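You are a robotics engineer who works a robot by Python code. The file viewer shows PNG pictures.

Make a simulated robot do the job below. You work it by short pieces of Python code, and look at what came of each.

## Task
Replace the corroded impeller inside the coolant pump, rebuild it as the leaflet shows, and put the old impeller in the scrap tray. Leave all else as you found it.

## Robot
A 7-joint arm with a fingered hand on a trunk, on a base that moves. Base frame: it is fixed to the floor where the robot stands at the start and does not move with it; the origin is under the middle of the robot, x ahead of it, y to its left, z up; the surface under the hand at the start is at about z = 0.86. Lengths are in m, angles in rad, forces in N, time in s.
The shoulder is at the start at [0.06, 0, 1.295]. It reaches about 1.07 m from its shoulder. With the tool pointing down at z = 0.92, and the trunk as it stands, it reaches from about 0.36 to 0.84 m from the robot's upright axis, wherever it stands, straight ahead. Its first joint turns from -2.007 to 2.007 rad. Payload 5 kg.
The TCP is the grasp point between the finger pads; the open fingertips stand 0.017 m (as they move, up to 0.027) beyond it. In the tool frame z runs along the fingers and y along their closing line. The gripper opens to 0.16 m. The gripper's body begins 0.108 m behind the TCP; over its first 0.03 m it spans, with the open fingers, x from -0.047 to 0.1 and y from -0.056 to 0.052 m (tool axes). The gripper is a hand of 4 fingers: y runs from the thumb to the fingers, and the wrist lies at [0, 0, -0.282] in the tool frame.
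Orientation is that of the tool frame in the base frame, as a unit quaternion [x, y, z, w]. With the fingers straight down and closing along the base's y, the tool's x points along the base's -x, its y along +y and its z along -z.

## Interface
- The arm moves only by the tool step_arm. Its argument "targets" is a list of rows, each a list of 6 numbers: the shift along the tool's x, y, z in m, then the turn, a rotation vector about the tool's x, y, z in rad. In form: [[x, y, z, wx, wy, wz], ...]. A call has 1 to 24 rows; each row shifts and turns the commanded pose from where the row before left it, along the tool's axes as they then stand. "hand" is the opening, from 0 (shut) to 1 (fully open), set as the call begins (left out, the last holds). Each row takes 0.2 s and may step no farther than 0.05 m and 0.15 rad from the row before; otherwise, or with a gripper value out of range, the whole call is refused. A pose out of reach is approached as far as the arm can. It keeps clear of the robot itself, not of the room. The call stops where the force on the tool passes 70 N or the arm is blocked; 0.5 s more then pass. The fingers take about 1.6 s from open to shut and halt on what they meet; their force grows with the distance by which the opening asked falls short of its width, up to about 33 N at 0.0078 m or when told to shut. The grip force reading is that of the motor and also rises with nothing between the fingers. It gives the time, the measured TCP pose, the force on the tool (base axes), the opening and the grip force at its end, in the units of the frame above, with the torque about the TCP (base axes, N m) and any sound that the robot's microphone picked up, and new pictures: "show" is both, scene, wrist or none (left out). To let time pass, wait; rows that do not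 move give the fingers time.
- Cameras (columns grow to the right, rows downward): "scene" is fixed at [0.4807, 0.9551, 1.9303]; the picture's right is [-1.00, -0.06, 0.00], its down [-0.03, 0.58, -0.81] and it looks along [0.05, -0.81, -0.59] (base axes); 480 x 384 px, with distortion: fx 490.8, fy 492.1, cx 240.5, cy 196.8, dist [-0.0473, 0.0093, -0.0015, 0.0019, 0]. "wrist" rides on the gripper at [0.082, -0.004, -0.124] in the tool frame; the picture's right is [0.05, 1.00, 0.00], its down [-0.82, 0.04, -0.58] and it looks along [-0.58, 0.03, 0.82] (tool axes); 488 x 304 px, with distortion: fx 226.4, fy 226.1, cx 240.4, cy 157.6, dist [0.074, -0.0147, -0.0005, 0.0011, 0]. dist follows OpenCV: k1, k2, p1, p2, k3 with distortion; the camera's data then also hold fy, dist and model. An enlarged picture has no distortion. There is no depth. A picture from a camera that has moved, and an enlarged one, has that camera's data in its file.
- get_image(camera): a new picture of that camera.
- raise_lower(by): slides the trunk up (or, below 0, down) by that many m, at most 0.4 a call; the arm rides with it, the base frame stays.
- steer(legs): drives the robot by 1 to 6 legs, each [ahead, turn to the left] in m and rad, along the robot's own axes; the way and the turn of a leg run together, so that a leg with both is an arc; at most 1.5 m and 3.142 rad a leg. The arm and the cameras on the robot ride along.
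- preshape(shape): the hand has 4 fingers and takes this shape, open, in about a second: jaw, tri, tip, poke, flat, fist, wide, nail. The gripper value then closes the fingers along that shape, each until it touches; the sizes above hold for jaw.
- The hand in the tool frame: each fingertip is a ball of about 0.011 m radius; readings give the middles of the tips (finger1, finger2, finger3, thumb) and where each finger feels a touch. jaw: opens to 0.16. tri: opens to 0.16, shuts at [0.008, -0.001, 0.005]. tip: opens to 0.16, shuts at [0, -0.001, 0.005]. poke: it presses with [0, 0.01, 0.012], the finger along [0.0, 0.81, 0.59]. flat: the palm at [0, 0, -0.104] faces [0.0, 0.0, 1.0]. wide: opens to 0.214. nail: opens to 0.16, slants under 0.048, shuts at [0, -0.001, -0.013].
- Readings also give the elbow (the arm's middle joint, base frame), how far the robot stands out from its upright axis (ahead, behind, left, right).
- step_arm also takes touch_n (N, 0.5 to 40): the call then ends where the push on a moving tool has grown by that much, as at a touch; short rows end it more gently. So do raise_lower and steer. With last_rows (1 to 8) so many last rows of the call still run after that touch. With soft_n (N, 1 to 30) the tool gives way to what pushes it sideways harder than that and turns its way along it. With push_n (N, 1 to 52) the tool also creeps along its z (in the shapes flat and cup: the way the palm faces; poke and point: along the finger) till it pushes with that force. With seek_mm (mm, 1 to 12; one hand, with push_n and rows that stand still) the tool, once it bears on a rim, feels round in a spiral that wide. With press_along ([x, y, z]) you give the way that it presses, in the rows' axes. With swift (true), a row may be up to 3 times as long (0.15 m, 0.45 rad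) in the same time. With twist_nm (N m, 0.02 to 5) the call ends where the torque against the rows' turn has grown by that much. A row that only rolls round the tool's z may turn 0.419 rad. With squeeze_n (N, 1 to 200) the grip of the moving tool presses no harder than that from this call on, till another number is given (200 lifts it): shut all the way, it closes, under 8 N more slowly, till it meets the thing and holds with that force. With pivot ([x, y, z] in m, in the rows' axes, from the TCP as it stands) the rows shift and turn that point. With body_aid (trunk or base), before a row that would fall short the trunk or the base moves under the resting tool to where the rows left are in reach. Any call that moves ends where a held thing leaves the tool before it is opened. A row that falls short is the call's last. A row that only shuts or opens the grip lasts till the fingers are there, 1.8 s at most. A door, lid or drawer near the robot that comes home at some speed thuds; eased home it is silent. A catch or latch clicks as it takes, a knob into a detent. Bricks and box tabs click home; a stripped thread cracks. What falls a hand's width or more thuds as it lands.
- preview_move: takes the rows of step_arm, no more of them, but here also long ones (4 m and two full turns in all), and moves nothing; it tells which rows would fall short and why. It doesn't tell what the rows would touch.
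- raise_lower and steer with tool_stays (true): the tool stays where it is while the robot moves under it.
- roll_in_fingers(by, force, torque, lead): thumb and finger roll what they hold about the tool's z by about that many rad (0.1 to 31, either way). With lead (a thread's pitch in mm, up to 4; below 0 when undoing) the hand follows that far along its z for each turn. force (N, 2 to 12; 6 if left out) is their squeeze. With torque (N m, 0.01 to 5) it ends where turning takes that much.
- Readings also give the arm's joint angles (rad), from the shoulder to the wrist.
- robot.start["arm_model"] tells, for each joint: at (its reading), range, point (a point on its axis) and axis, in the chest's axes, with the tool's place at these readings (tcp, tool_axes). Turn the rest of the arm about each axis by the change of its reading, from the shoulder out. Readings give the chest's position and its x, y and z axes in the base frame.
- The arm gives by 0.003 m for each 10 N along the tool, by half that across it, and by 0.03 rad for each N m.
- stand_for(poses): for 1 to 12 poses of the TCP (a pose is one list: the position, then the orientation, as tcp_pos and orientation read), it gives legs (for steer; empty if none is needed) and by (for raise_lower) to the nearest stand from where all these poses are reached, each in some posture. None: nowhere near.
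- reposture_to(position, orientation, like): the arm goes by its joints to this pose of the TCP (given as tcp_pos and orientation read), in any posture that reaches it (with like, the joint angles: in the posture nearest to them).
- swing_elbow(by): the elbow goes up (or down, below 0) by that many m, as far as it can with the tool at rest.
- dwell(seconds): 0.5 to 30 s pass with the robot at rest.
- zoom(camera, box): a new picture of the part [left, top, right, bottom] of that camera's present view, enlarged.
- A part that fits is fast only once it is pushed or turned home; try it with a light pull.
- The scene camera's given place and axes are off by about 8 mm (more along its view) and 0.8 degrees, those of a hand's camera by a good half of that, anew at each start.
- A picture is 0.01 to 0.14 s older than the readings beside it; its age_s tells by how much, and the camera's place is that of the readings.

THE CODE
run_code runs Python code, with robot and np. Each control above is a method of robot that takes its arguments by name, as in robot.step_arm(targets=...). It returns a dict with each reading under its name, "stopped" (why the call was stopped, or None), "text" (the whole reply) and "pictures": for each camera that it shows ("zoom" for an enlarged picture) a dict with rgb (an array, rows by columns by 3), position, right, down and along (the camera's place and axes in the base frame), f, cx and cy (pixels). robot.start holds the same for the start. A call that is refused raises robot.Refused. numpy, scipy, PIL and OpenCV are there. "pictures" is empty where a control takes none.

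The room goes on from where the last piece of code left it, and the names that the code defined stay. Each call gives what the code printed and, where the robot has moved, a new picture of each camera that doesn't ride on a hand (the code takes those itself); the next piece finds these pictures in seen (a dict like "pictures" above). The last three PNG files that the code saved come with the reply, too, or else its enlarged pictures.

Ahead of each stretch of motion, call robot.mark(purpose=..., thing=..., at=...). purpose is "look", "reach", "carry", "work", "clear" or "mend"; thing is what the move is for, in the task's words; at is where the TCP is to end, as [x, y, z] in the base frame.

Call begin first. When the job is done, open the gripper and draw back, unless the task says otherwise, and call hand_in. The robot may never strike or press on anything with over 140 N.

Request:
begin()

```text
The code runs in /workdir/runs/start0.
clock: 0.0
tcp_pos: [0.2877, -0.5655, 1.1483]
orientation: [0.0, 1.0, 0.0, 0.001]
ft_force: [-0.5, -0.3, -0.4]
moment: [0.01, 0.02, 0.01]
finger_gap: 0.1599
finger_force: 0.1
shape: jaw
fingertips: [[0.0302, 0.09, 0.0074], [-0.0002, 0.0905, 0.0069], [-0.0295, 0.0897, 0.0074], [0.0003, -0.0924, 0.0035]]
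joint angles: [0.702, 0.705, -0.724, 1.508, 0.129, 1.318, 2.815]
elbow: [0.2527, -0.1955, 1.5703]
trunk travel left (down, up): [-0.904, 0.086]
robot x, y, heading: [-0.0008, -0.0032, 0.001]
stands out: [0.349, 0.302, 0.345, 0.672]
chest position: [0.0011, -0.0008, 1.294]
chest axes: [[1.0, 0.0, 0.0], [0.0, 1.0, 0.0001], [0.0, -0.0001, 1.0]]
at 0 s; pictures: scene
```

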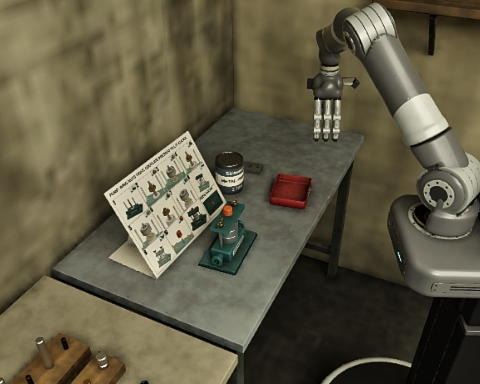

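```python
from PIL import Image
import json
print(robot.start.keys())
print(robot.start['arm_model'])
def save(p,name,scale=1):
    im=Image.fromarray(p['rgb'])
    if scale!=1: im=im.resize((int(im.width*scale),int(im.height*scale)),Image.LANCZOS)
    im.save(name)
z1=robot.zoom(camera='scene',box=[100,125,230,285]); save(z1['pictures']['zoom'],'a.png',2)
print({k:v for k,v in z1['pictures']['zoom'].items() if k!='rgb'}, z1['pictures']['zoom']['rgb'].shape)
z2=robot.zoom(camera='scene',box=[185,190,275,280]); save(z2['pictures']['zoom'],'b.png',2)
w=robot.get_image(camera='wrist'); save(w['pictures']['wrist'],'c.png',2)
print({k:v for k,v in w['pictures']['wrist'].items() if k!='rgb'})
```

```text
dict_keys(['stopped', 'text', 'clock', 'tcp_pos', 'orientation', 'ft_force', 'moment', 'finger_gap', 'finger_force', 'shape', 'fingertips', 'joint angles', 'elbow', 'trunk travel left (down, up)', 'robot x, y, heading', 'stands out', 'chest position', 'chest axes', 'pictures', 'arm_model'])
{'at': [0.70162, 0.70546, -0.72449, 1.50866, 0.12846, 1.31842, 2.81452], 'range': [[-1.95477, 1.95477], [-0.31416, 2.70526], [-2.56563, 2.56563], [0.03491, 2.56563], [-2.86234, 2.86234], [-2.86234, 2.86234], [-3.00197, 3.00197]], 'point': [[0.06, 0.0001, -0.0999], [0.06, 0.0002, 0.0001], [0.1174, -0.0484, 0.0884], [0.2519, -0.1963, 0.2755], [0.2762, -0.3237, 0.2517], [0.2865, -0.5639, 0.1348], [0.2865, -0.5639, 0.0648]], 'axis': [[0.0, -0.0001, -1.0], [0.6454, 0.7638, -0.0001], [0.4952, -0.4184, 0.7614], [0.8687, 0.2463, -0.4297], [0.0385, -0.8985, -0.4372], [0.8201, -0.2782, -0.5001], [0.0, -0.0002, -1.0]], 'slides': [False, False, False, False, False, False, False], 'tcp': [0.2865, -0.5639, -0.1469], 'tool_axes': [[-1.0, -0.0001, 0.0], [-0.0001, 1.0, -0.0002], [0.0, -0.0002, -1.0]]}
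{'position': array([0.4807, 0.9551, 1.9303]), 'right': array([-0.9983, -0.058 ,  0.    ]), 'down': array([-0.034 ,  0.5849, -0.8104]), 'along': array([ 0.047 , -0.809 , -0.5859]), 'f': 1173.2, 'cx': 421.7, 'cy': 171.9, 'age_s': 0.078} (384, 480, 3)
{'position': array([ 0.2055, -0.5671,  1.2717]), 'right': array([-0.0505,  0.9988, -0.0012]), 'down': array([0.8151, 0.0419, 0.5777]), 'along': array([ 0.577 ,  0.0283, -0.8162]), 'f': 226.4, 'cx': 240.4, 'cy': 157.6, 'fy': 226.1, 'dist': array([ 0.074 , -0.0147, -0.0005,  0.0011,  0.    ]), 'model': 'radial', 'age_s': 0.036}
at 0 s; pictures: a.png, b.png, c.png
```

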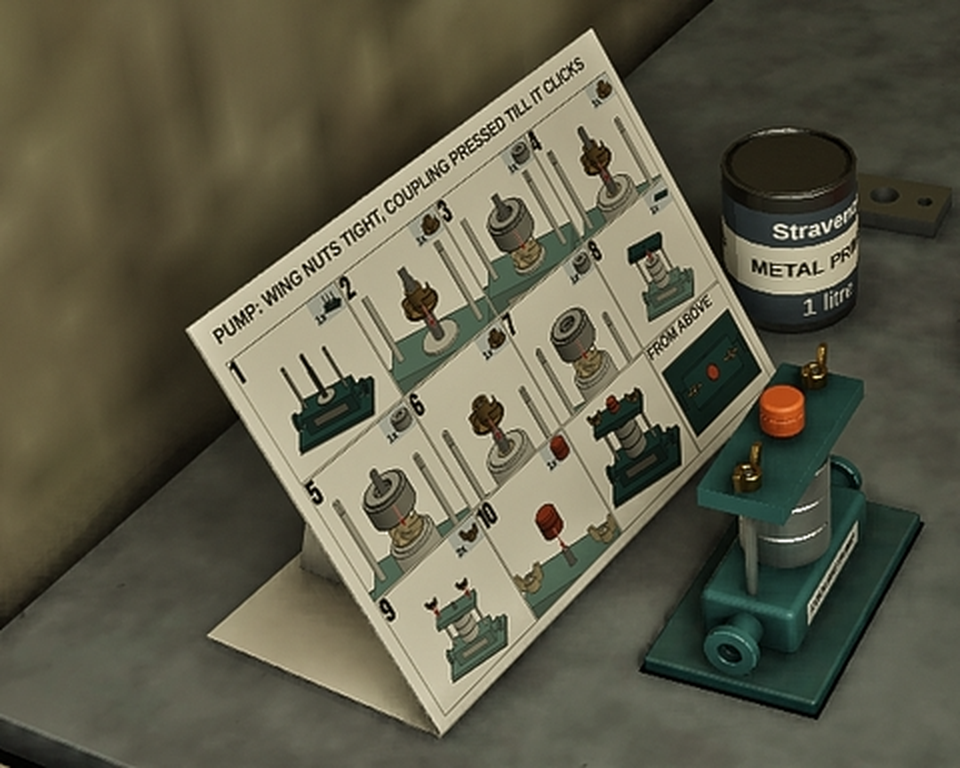

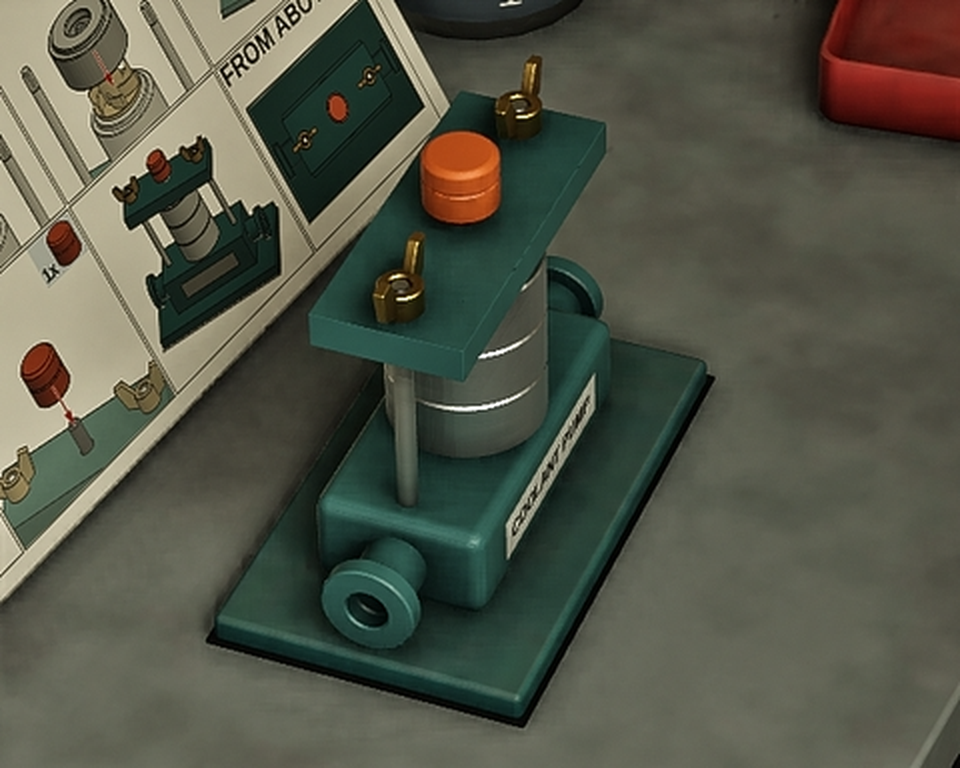

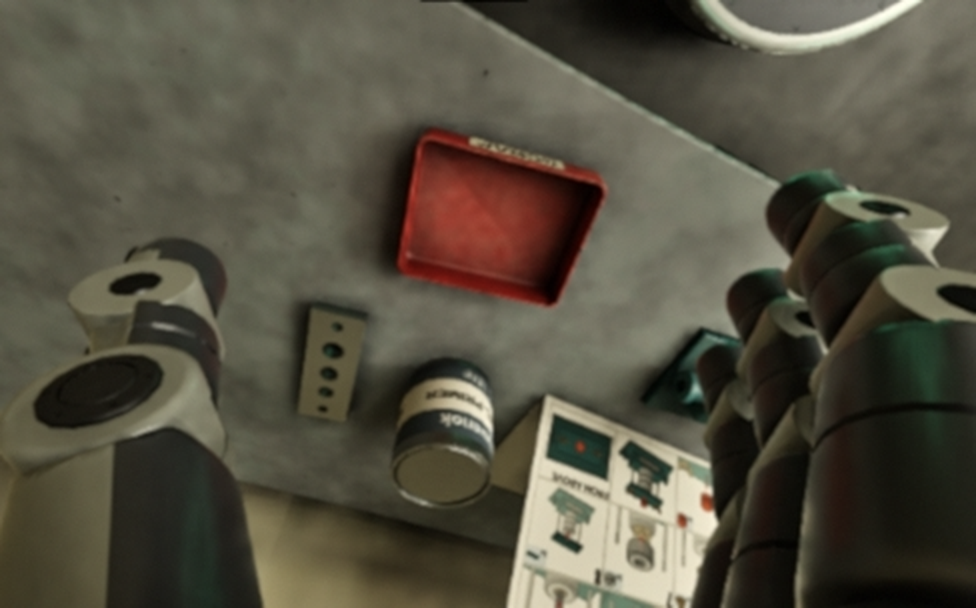

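```python
z1=robot.zoom(camera='scene',box=[120,130,200,210]); save(z1['pictures']['zoom'],'a.png',2)
z2=robot.zoom(camera='scene',box=[115,195,205,280]); save(z2['pictures']['zoom'],'b.png',2)
z3=robot.zoom(camera='scene',box=[0,270,200,384]); save(z3['pictures']['zoom'],'c.png',2)
```

```text
at 0 s; pictures: a.png, b.png, c.png
```

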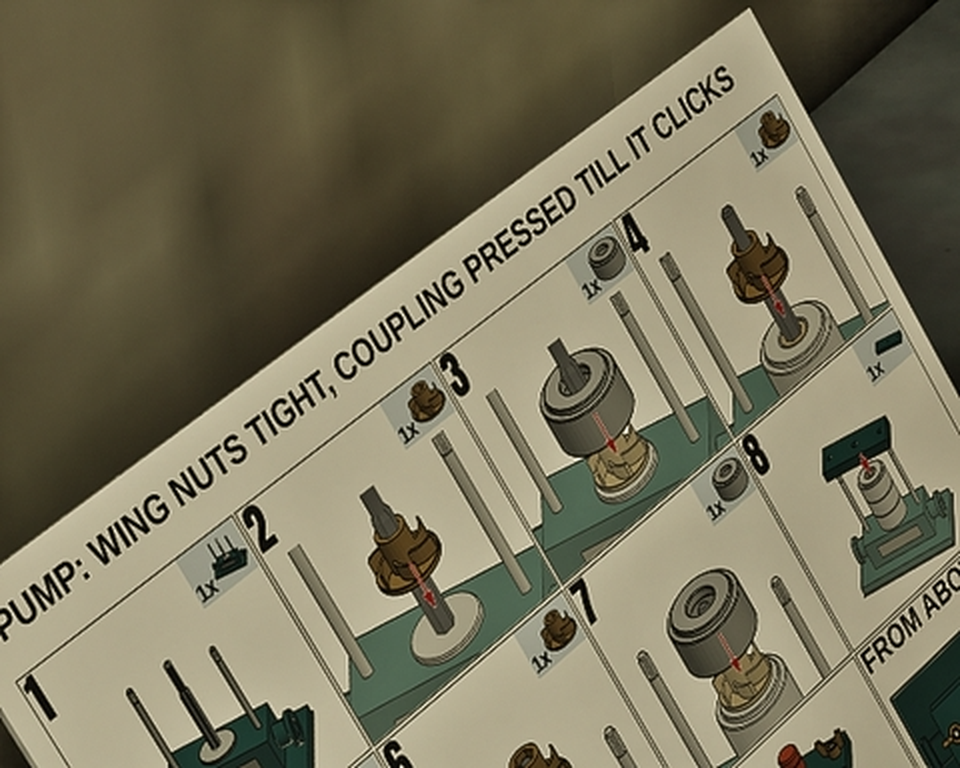

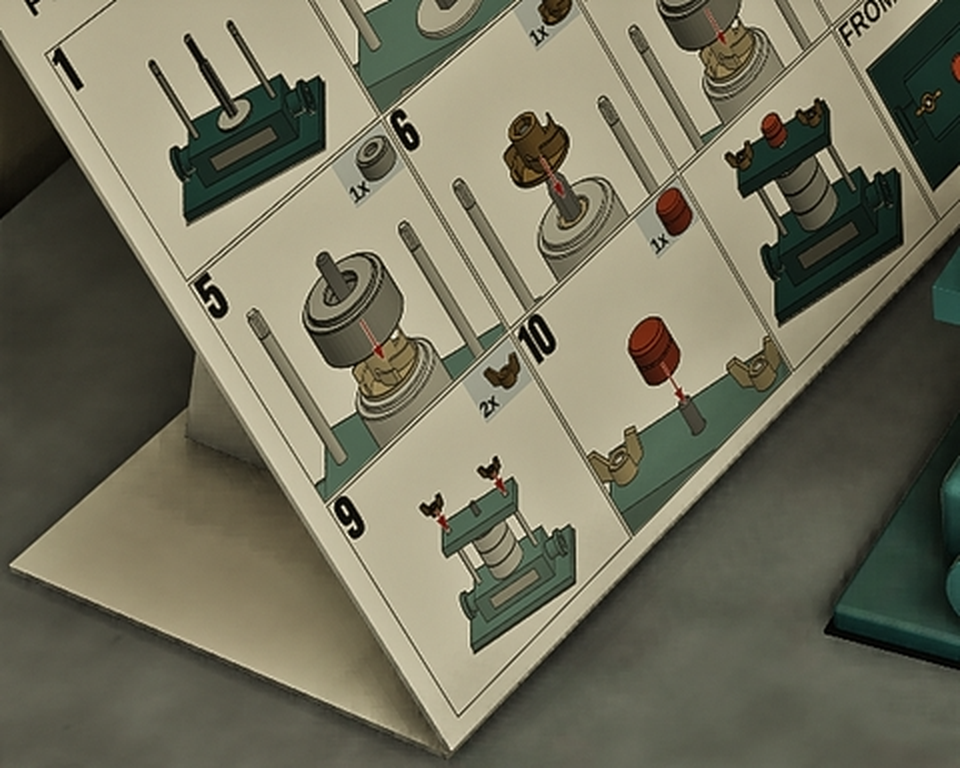

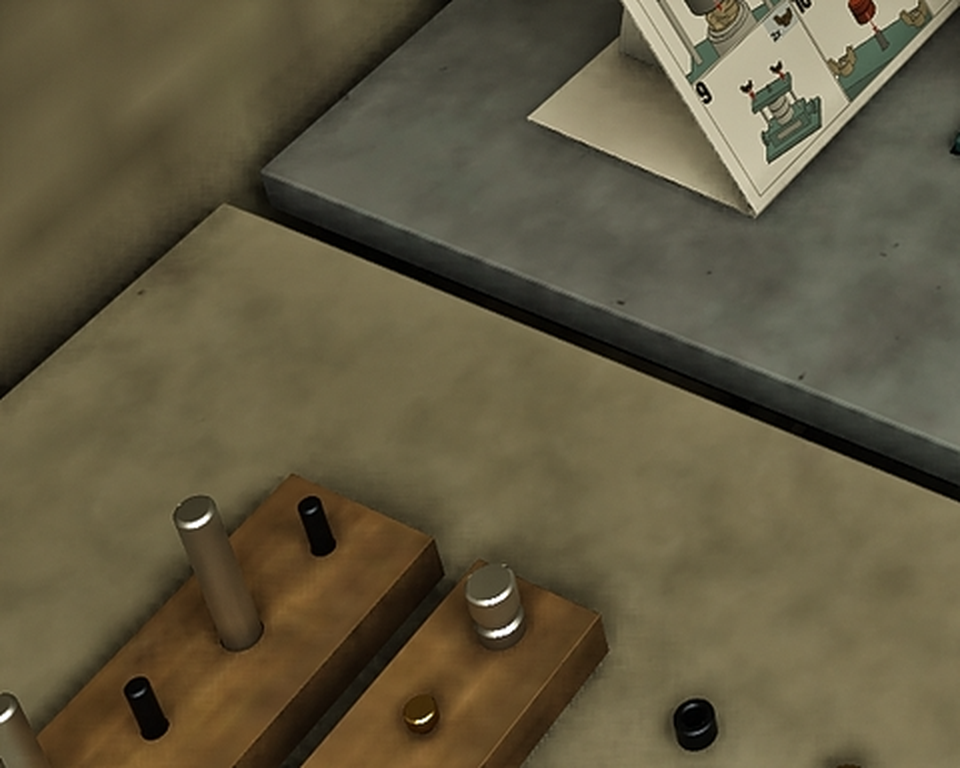

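```python
z1=robot.zoom(camera='scene',box=[200,90,380,234]); save(z1['pictures']['zoom'],'a.png',2)
z2=robot.zoom(camera='scene',box=[90,310,250,384]); save(z2['pictures']['zoom'],'b.png',2)
z3=robot.zoom(camera='scene',box=[330,0,480,120]); save(z3['pictures']['zoom'],'c.png',2)
```

```text
at 0 s; pictures: a.png, b.png, c.png
```

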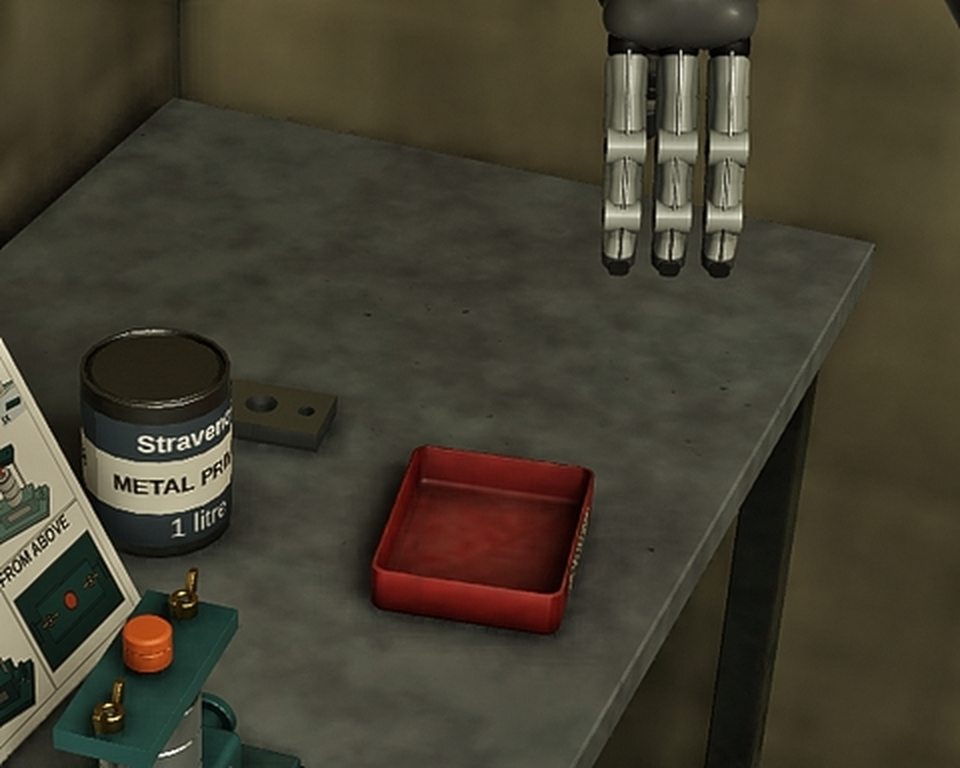

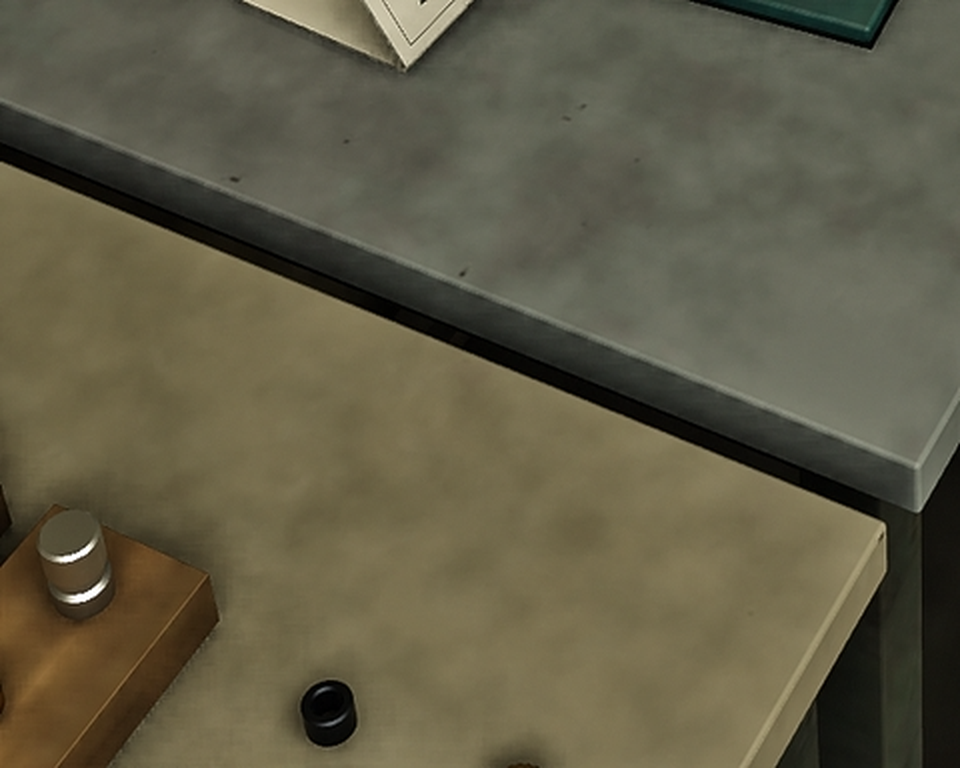

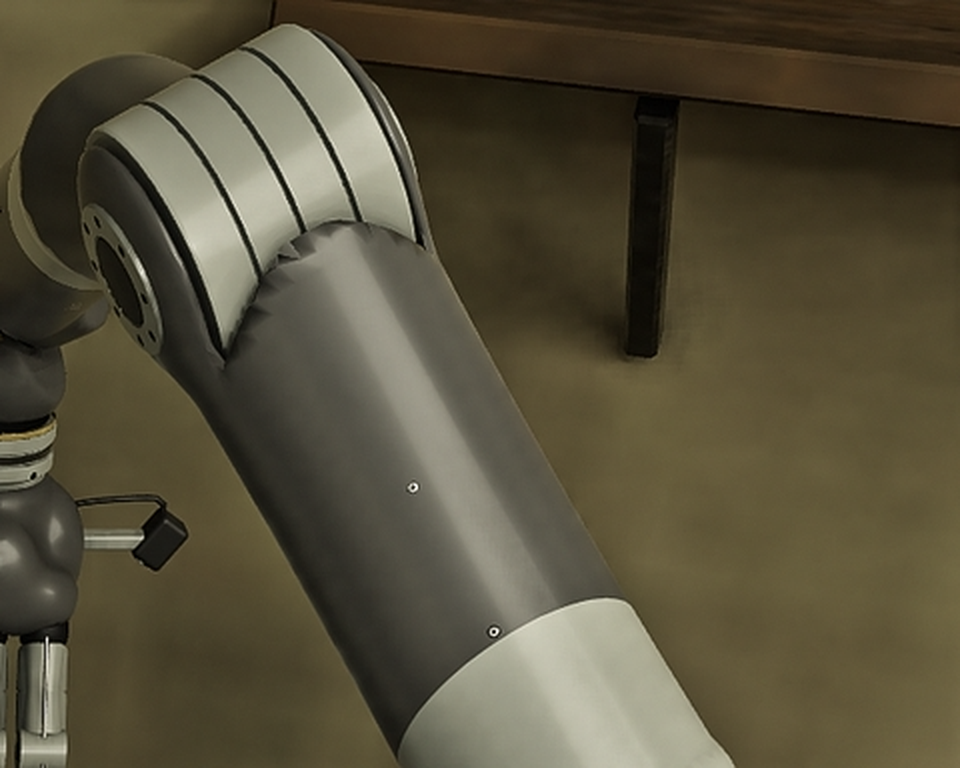

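```python
import cv2
from scipy.spatial.transform import Rotation as R
np.set_printoptions(precision=4,suppress=True,linewidth=150)
def ray(p,u,v):
    fx=p['f']; fy=p.get('fy',fx)
    if 'dist' in p and p['dist'] is not None:
        K=np.array([[fx,0,p['cx']],[0,fy,p['cy']],[0,0,1]],float)
        xy=cv2.undistortPoints(np.array([[[u,v]]],float),K,np.array(p['dist'],float))[0,0]
    else: xy=np.array([(u-p['cx'])/fx,(v-p['cy'])/fy])
    d=np.array(p['along'])+xy[0]*np.array(p['right'])+xy[1]*np.array(p['down'])
    return np.array(p['position']),d/np.linalg.norm(d)
def onz(p,u,v,z):
    o,d=ray(p,u,v); return o+d*(z-o[2])/d[2]
def proj(p,X):
    X=np.array(X,float)-p['position']
    x=X@p['right']/(X@p['along']); y=X@p['down']/(X@p['along'])
    if 'dist' in p:
        k1,k2,p1,p2,k3=p['dist']; r2=x*x+y*y; s=1+k1*r2+k2*r2*r2+k3*r2**3
        x,y=x*s+2*p1*x*y+p2*(r2+2*x*x), y*s+p1*(r2+2*y*y)+2*p2*x*y
    return np.array([p['cx']+p['f']*x,p['cy']+p.get('fy',p['f'])*y])
def tri(rays):
    A=np.zeros((3,3));b=np.zeros(3)
    for o,d in rays:
        M=np.eye(3)-np.outer(d,d);A+=M;b+=M@o
    X=np.linalg.solve(A,b)
    return X,[float(np.linalg.norm((np.eye(3)-np.outer(d,d))@(X-o))) for o,d in rays]
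S0=robot.start['pictures']['scene']; print({k:v for k,v in S0.items() if k!='rgb'})
W0=w['pictures']['wrist']
for n,(u,v) in dict(t1_near_corner=(243,347),t1_far=(364,136),t1_back=(233,108),t1_left=(54,269),t2_corner=(238,357),base1=(198,264),base2=(235,274),base3=(257,234),leaf1=(157,278),leaf2=(109,257),leaf3=(226,200),tray1=(270,203),tray2=(304,208),can=(229,188),thing=(177,386),spacer=(144,383),blk=(261,174)).items():
    print(n,onz(S0,u,v,0.86))
print(onz(W0,556/2,303/2,0.86),onz(W0,548/2,396/2,0.86),onz(W0,705/2,328/2,0.86),onz(W0,312/2,305/2,0.87),onz(W0,365/2,312/2,0.87))
z2=robot.zoom(camera='scene',box=[150,354,200,384]); save(z2['pictures']['zoom'],'b.png',2)
z3=robot.zoom(camera='wrist',box=[180,50,320,162]); save(z3['pictures']['zoom'],'c.png',2)
```

```text
{'position': array([0.4807, 0.9551, 1.9303]), 'right': array([-0.9983, -0.058 ,  0.    ]), 'down': array([-0.034 ,  0.5849, -0.8104]), 'along': array([ 0.047 , -0.809 , -0.5859]), 'f': 490.8, 'cx': 240.5, 'cy': 196.8, 'fy': 492.1, 'dist': array([-0.0473,  0.0093, -0.0015,  0.0019,  0.    ]), 'model': 'radial', 'age_s': 0.078}
t1_near_corner [0.5213 0.1476 0.86  ]
t1_far [ 0.039  -1.0196  0.86  ]
t1_back [ 0.6474 -1.2699  0.86  ]
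t1_left [ 1.1253 -0.1057  0.86  ]
t2_corner [0.5325 0.1794 0.86  ]
base1 [ 0.6789 -0.1568  0.86  ]
base2 [ 0.5601 -0.1199  0.86  ]
base3 [ 0.4987 -0.3128  0.86  ]
leaf1 [ 0.7957 -0.0884  0.86  ]
leaf2 [ 0.9676 -0.1708  0.86  ]
leaf3 [ 0.6188 -0.4996  0.86  ]
tray1 [ 0.4566 -0.4904  0.86  ]
tray2 [ 0.3338 -0.4673  0.86  ]
can [ 0.6137 -0.5773  0.86  ]
thing [0.6762 0.2727 0.86  ]
spacer [0.7587 0.2698 0.86  ]
blk [ 0.4941 -0.6815  0.86  ]
[ 0.476  -0.4718  0.86  ] [ 0.6178 -0.4613  0.86  ] [ 0.5013 -0.3022  0.86  ] [ 0.4855 -0.7328  0.87  ] [ 0.4917 -0.678   0.87  ]
at 0 s; pictures: b.png, c.png
```

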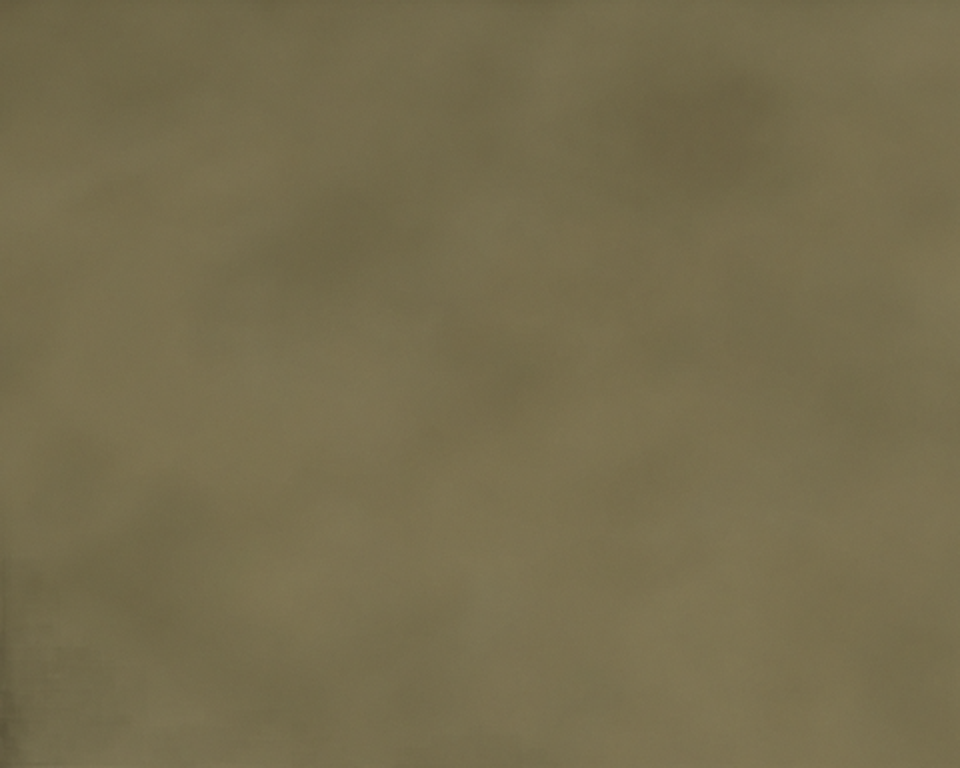

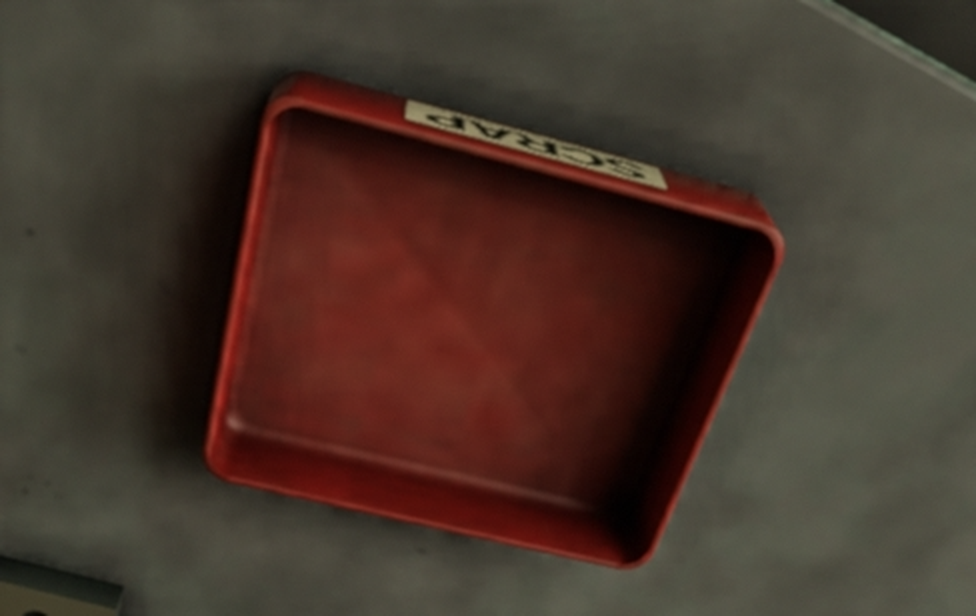

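```python
ZA=robot.zoom(camera='scene',box=[195,195,262,248])['pictures']['zoom']; save(ZA,'a.png',2.5)
ZB=robot.zoom(camera='scene',box=[192,220,262,276])['pictures']['zoom']; save(ZB,'b.png',2.5)
ZC=robot.zoom(camera='scene',box=[165,188,230,240])['pictures']['zoom']; save(ZC,'c.png',2.5)
print(ZA['f'],ZB['f'])
```

```text
3510.6 3356.2
at 0 s; pictures: a.png, b.png, c.png
```

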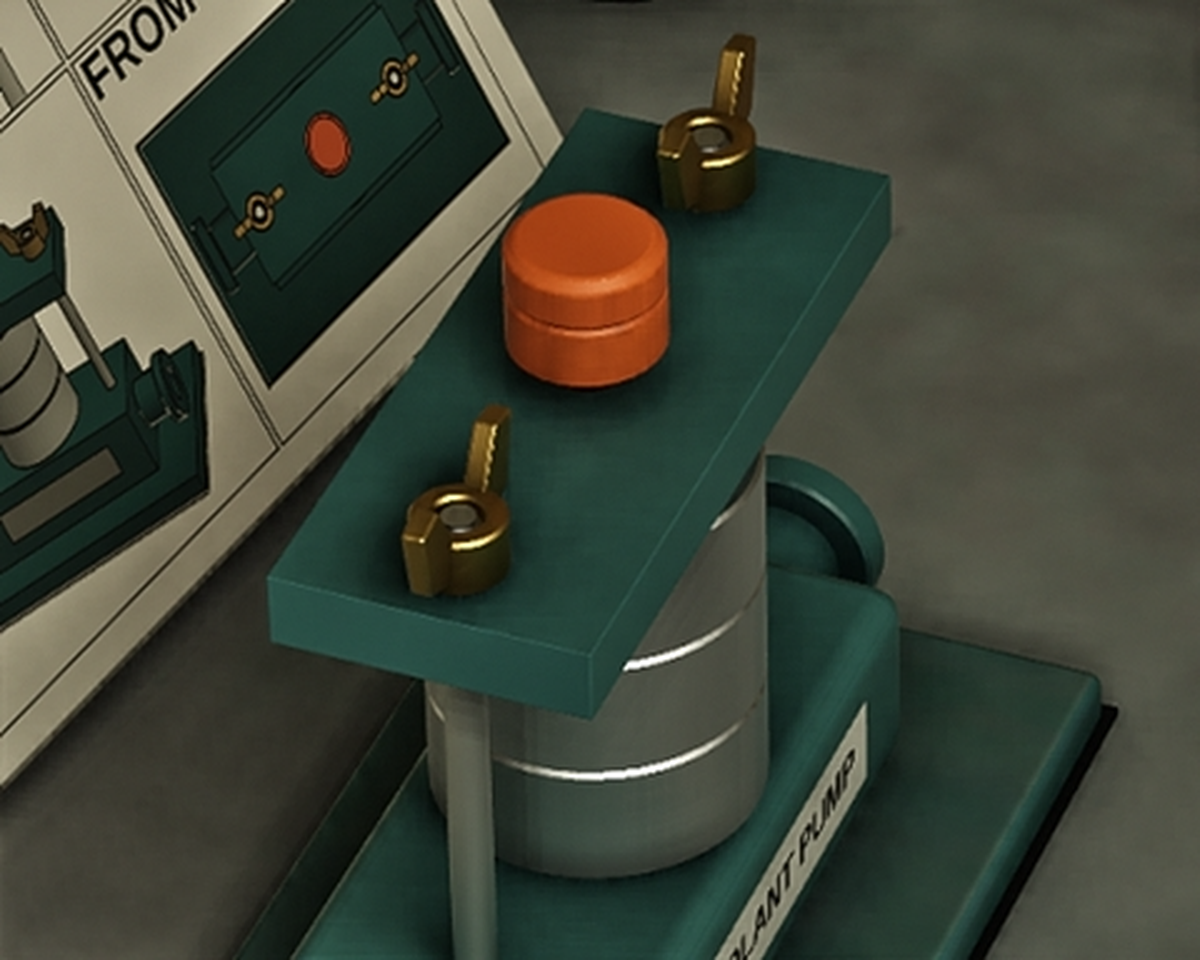

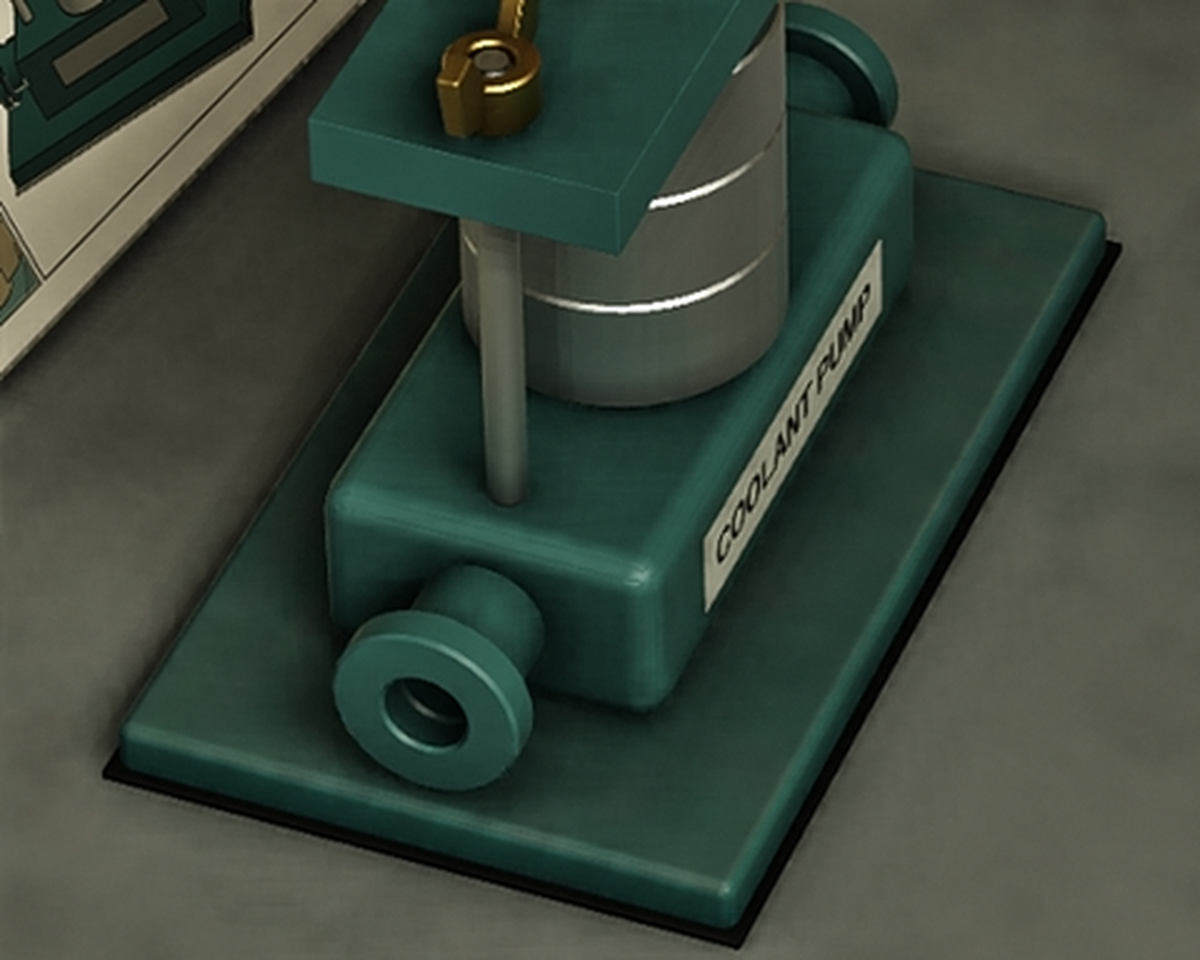

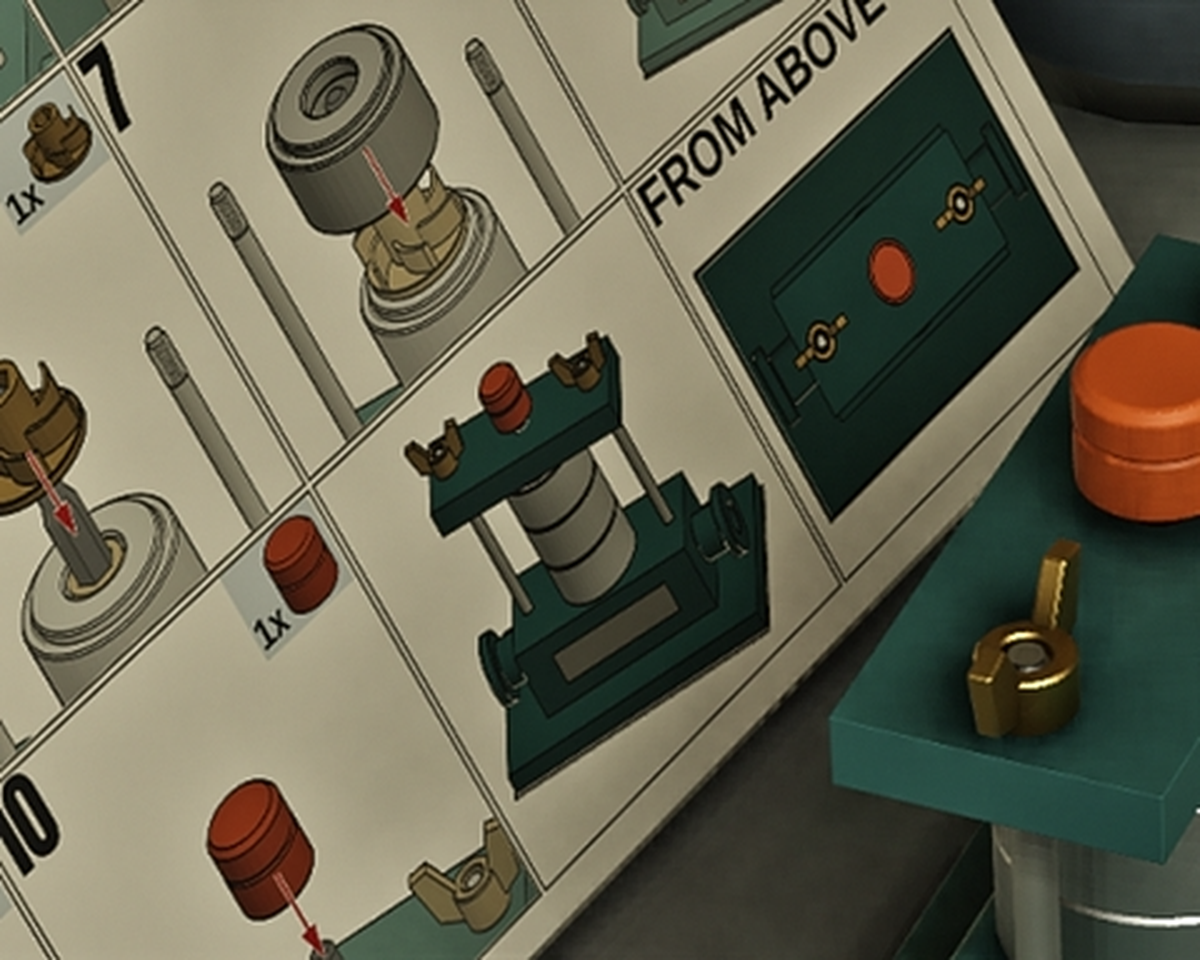

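```python
def P(p,u,v,z,s=2.5): return onz(p,(u+0.5)/s-0.5,(v+0.5)/s-0.5,z)
b=[P(ZB,103,776,0.86),P(ZB,741,948,0.86),P(ZB,1122,245,0.86)]
print(b,np.linalg.norm(b[0]-b[1]),np.linalg.norm(b[1]-b[2]),(b[0]+b[2])/2)
C=(b[0]+b[2])/2
for z in np.arange(0.97,1.04,0.005):
    q=[P(ZA,268,577,z),P(ZA,591,654,z),P(ZA,890,177,z),P(ZA,587,108,z)]
    print(round(z,3),(q[0]+q[2])/2,(q[1]+q[3])/2,np.linalg.norm(q[0]-q[1]).round(4),np.linalg.norm(q[1]-q[2]).round(4),np.degrees(np.arctan2(*(q[1]-q[2])[:2])).round(1))
# leaflet mosaic
quad=np.float32([[188,328],[592,29],[776,368],[441,735]])
Z1=robot.zoom(camera='scene',box=[100,125,230,285])['pictures']['zoom']
rays=[ray(Z1,(u+.5)/2-.5,(v+.5)/2-.5) for u,v in quad]
Wd,Hd=2400,1600
gx,gy=np.meshgrid(np.arange(Wd),np.arange(Hd))
H=cv2.getPerspectiveTransform(np.float32([[0,0],[Wd,0],[Wd,Hd],[0,Hd]]),(quad+.5)/2-.5)
pts=cv2.perspectiveTransform(np.stack([gx,gy],-1).reshape(-1,1,2).astype(np.float32),H).reshape(Hd,Wd,2)
xn=(pts[...,0]-Z1['cx'])/Z1['f']; yn=(pts[...,1]-Z1['cy'])/Z1['f']
out=np.zeros((Hd,Wd,3),np.uint8)
for x0 in (100,160):
  for y0 in (125,175,225):
    Zk=robot.zoom(camera='scene',box=[x0,y0,x0+75,y0+60])['pictures']['zoom']
    mu=(xn*Zk['f']+Zk['cx']).astype(np.float32); mv=(yn*Zk['f']+Zk['cy']).astype(np.float32)
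    m=(mu>1)&(mu<478)&(mv>1)&(mv<382)
    out[m]=cv2.remap(Zk['rgb'],mu,mv,cv2.INTER_CUBIC)[m]
Image.fromarray(out[:800,:1300]).save('a.png');Image.fromarray(out[100:1150,1100:]).save('b.png');Image.fromarray(out[600:,:1300]).save('c.png')
```

```text
[array([ 0.6784, -0.151 ,  0.86  ]), array([ 0.5592, -0.114 ,  0.86  ]), array([ 0.4973, -0.3114,  0.86  ])] 0.12478968008002478 0.20691890419526862 [ 0.5878 -0.2312  0.86  ]
0.97 [ 0.5922 -0.2682  0.97  ] [ 0.5922 -0.2685  0.97  ] 0.0597 0.1452 17.6
0.975 [ 0.5917 -0.2618  0.975 ] [ 0.5916 -0.2622  0.975 ] 0.0594 0.1445 17.6
0.98 [ 0.5911 -0.2555  0.98  ] [ 0.591  -0.2558  0.98  ] 0.0591 0.1437 17.6
0.985 [ 0.5905 -0.2491  0.985 ] [ 0.5904 -0.2494  0.985 ] 0.0588 0.143 17.6
0.99 [ 0.5899 -0.2427  0.99  ] [ 0.5898 -0.2431  0.99  ] 0.0585 0.1422 17.6
0.995 [ 0.5893 -0.2364  0.995 ] [ 0.5893 -0.2367  0.995 ] 0.0582 0.1414 17.6
1.0 [ 0.5888 -0.23    1.    ] [ 0.5887 -0.2303  1.    ] 0.0578 0.1407 17.6
1.005 [ 0.5882 -0.2236  1.005 ] [ 0.5881 -0.2239  1.005 ] 0.0575 0.1399 17.6
1.01 [ 0.5876 -0.2172  1.01  ] [ 0.5875 -0.2176  1.01  ] 0.0572 0.1392 17.6
1.015 [ 0.587  -0.2109  1.015 ] [ 0.5869 -0.2112  1.015 ] 0.0569 0.1384 17.6
1.02 [ 0.5864 -0.2045  1.02  ] [ 0.5864 -0.2048  1.02  ] 0.0566 0.1377 17.6
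1.025 [ 0.5859 -0.1981  1.025 ] [ 0.5858 -0.1985  1.025 ] 0.0563 0.1369 17.6
1.03 [ 0.5853 -0.1918  1.03  ] [ 0.5852 -0.1921  1.03  ] 0.056 0.1362 17.6
1.035 [ 0.5847 -0.1854  1.035 ] [ 0.5846 -0.1857  1.035 ] 0.0557 0.1354 17.6
1.04 [ 0.5841 -0.179   1.04  ] [ 0.584  -0.1793  1.04  ] 0.0554 0.1346 17.6
at 0 s; pictures: a.png, b.png, c.png
```

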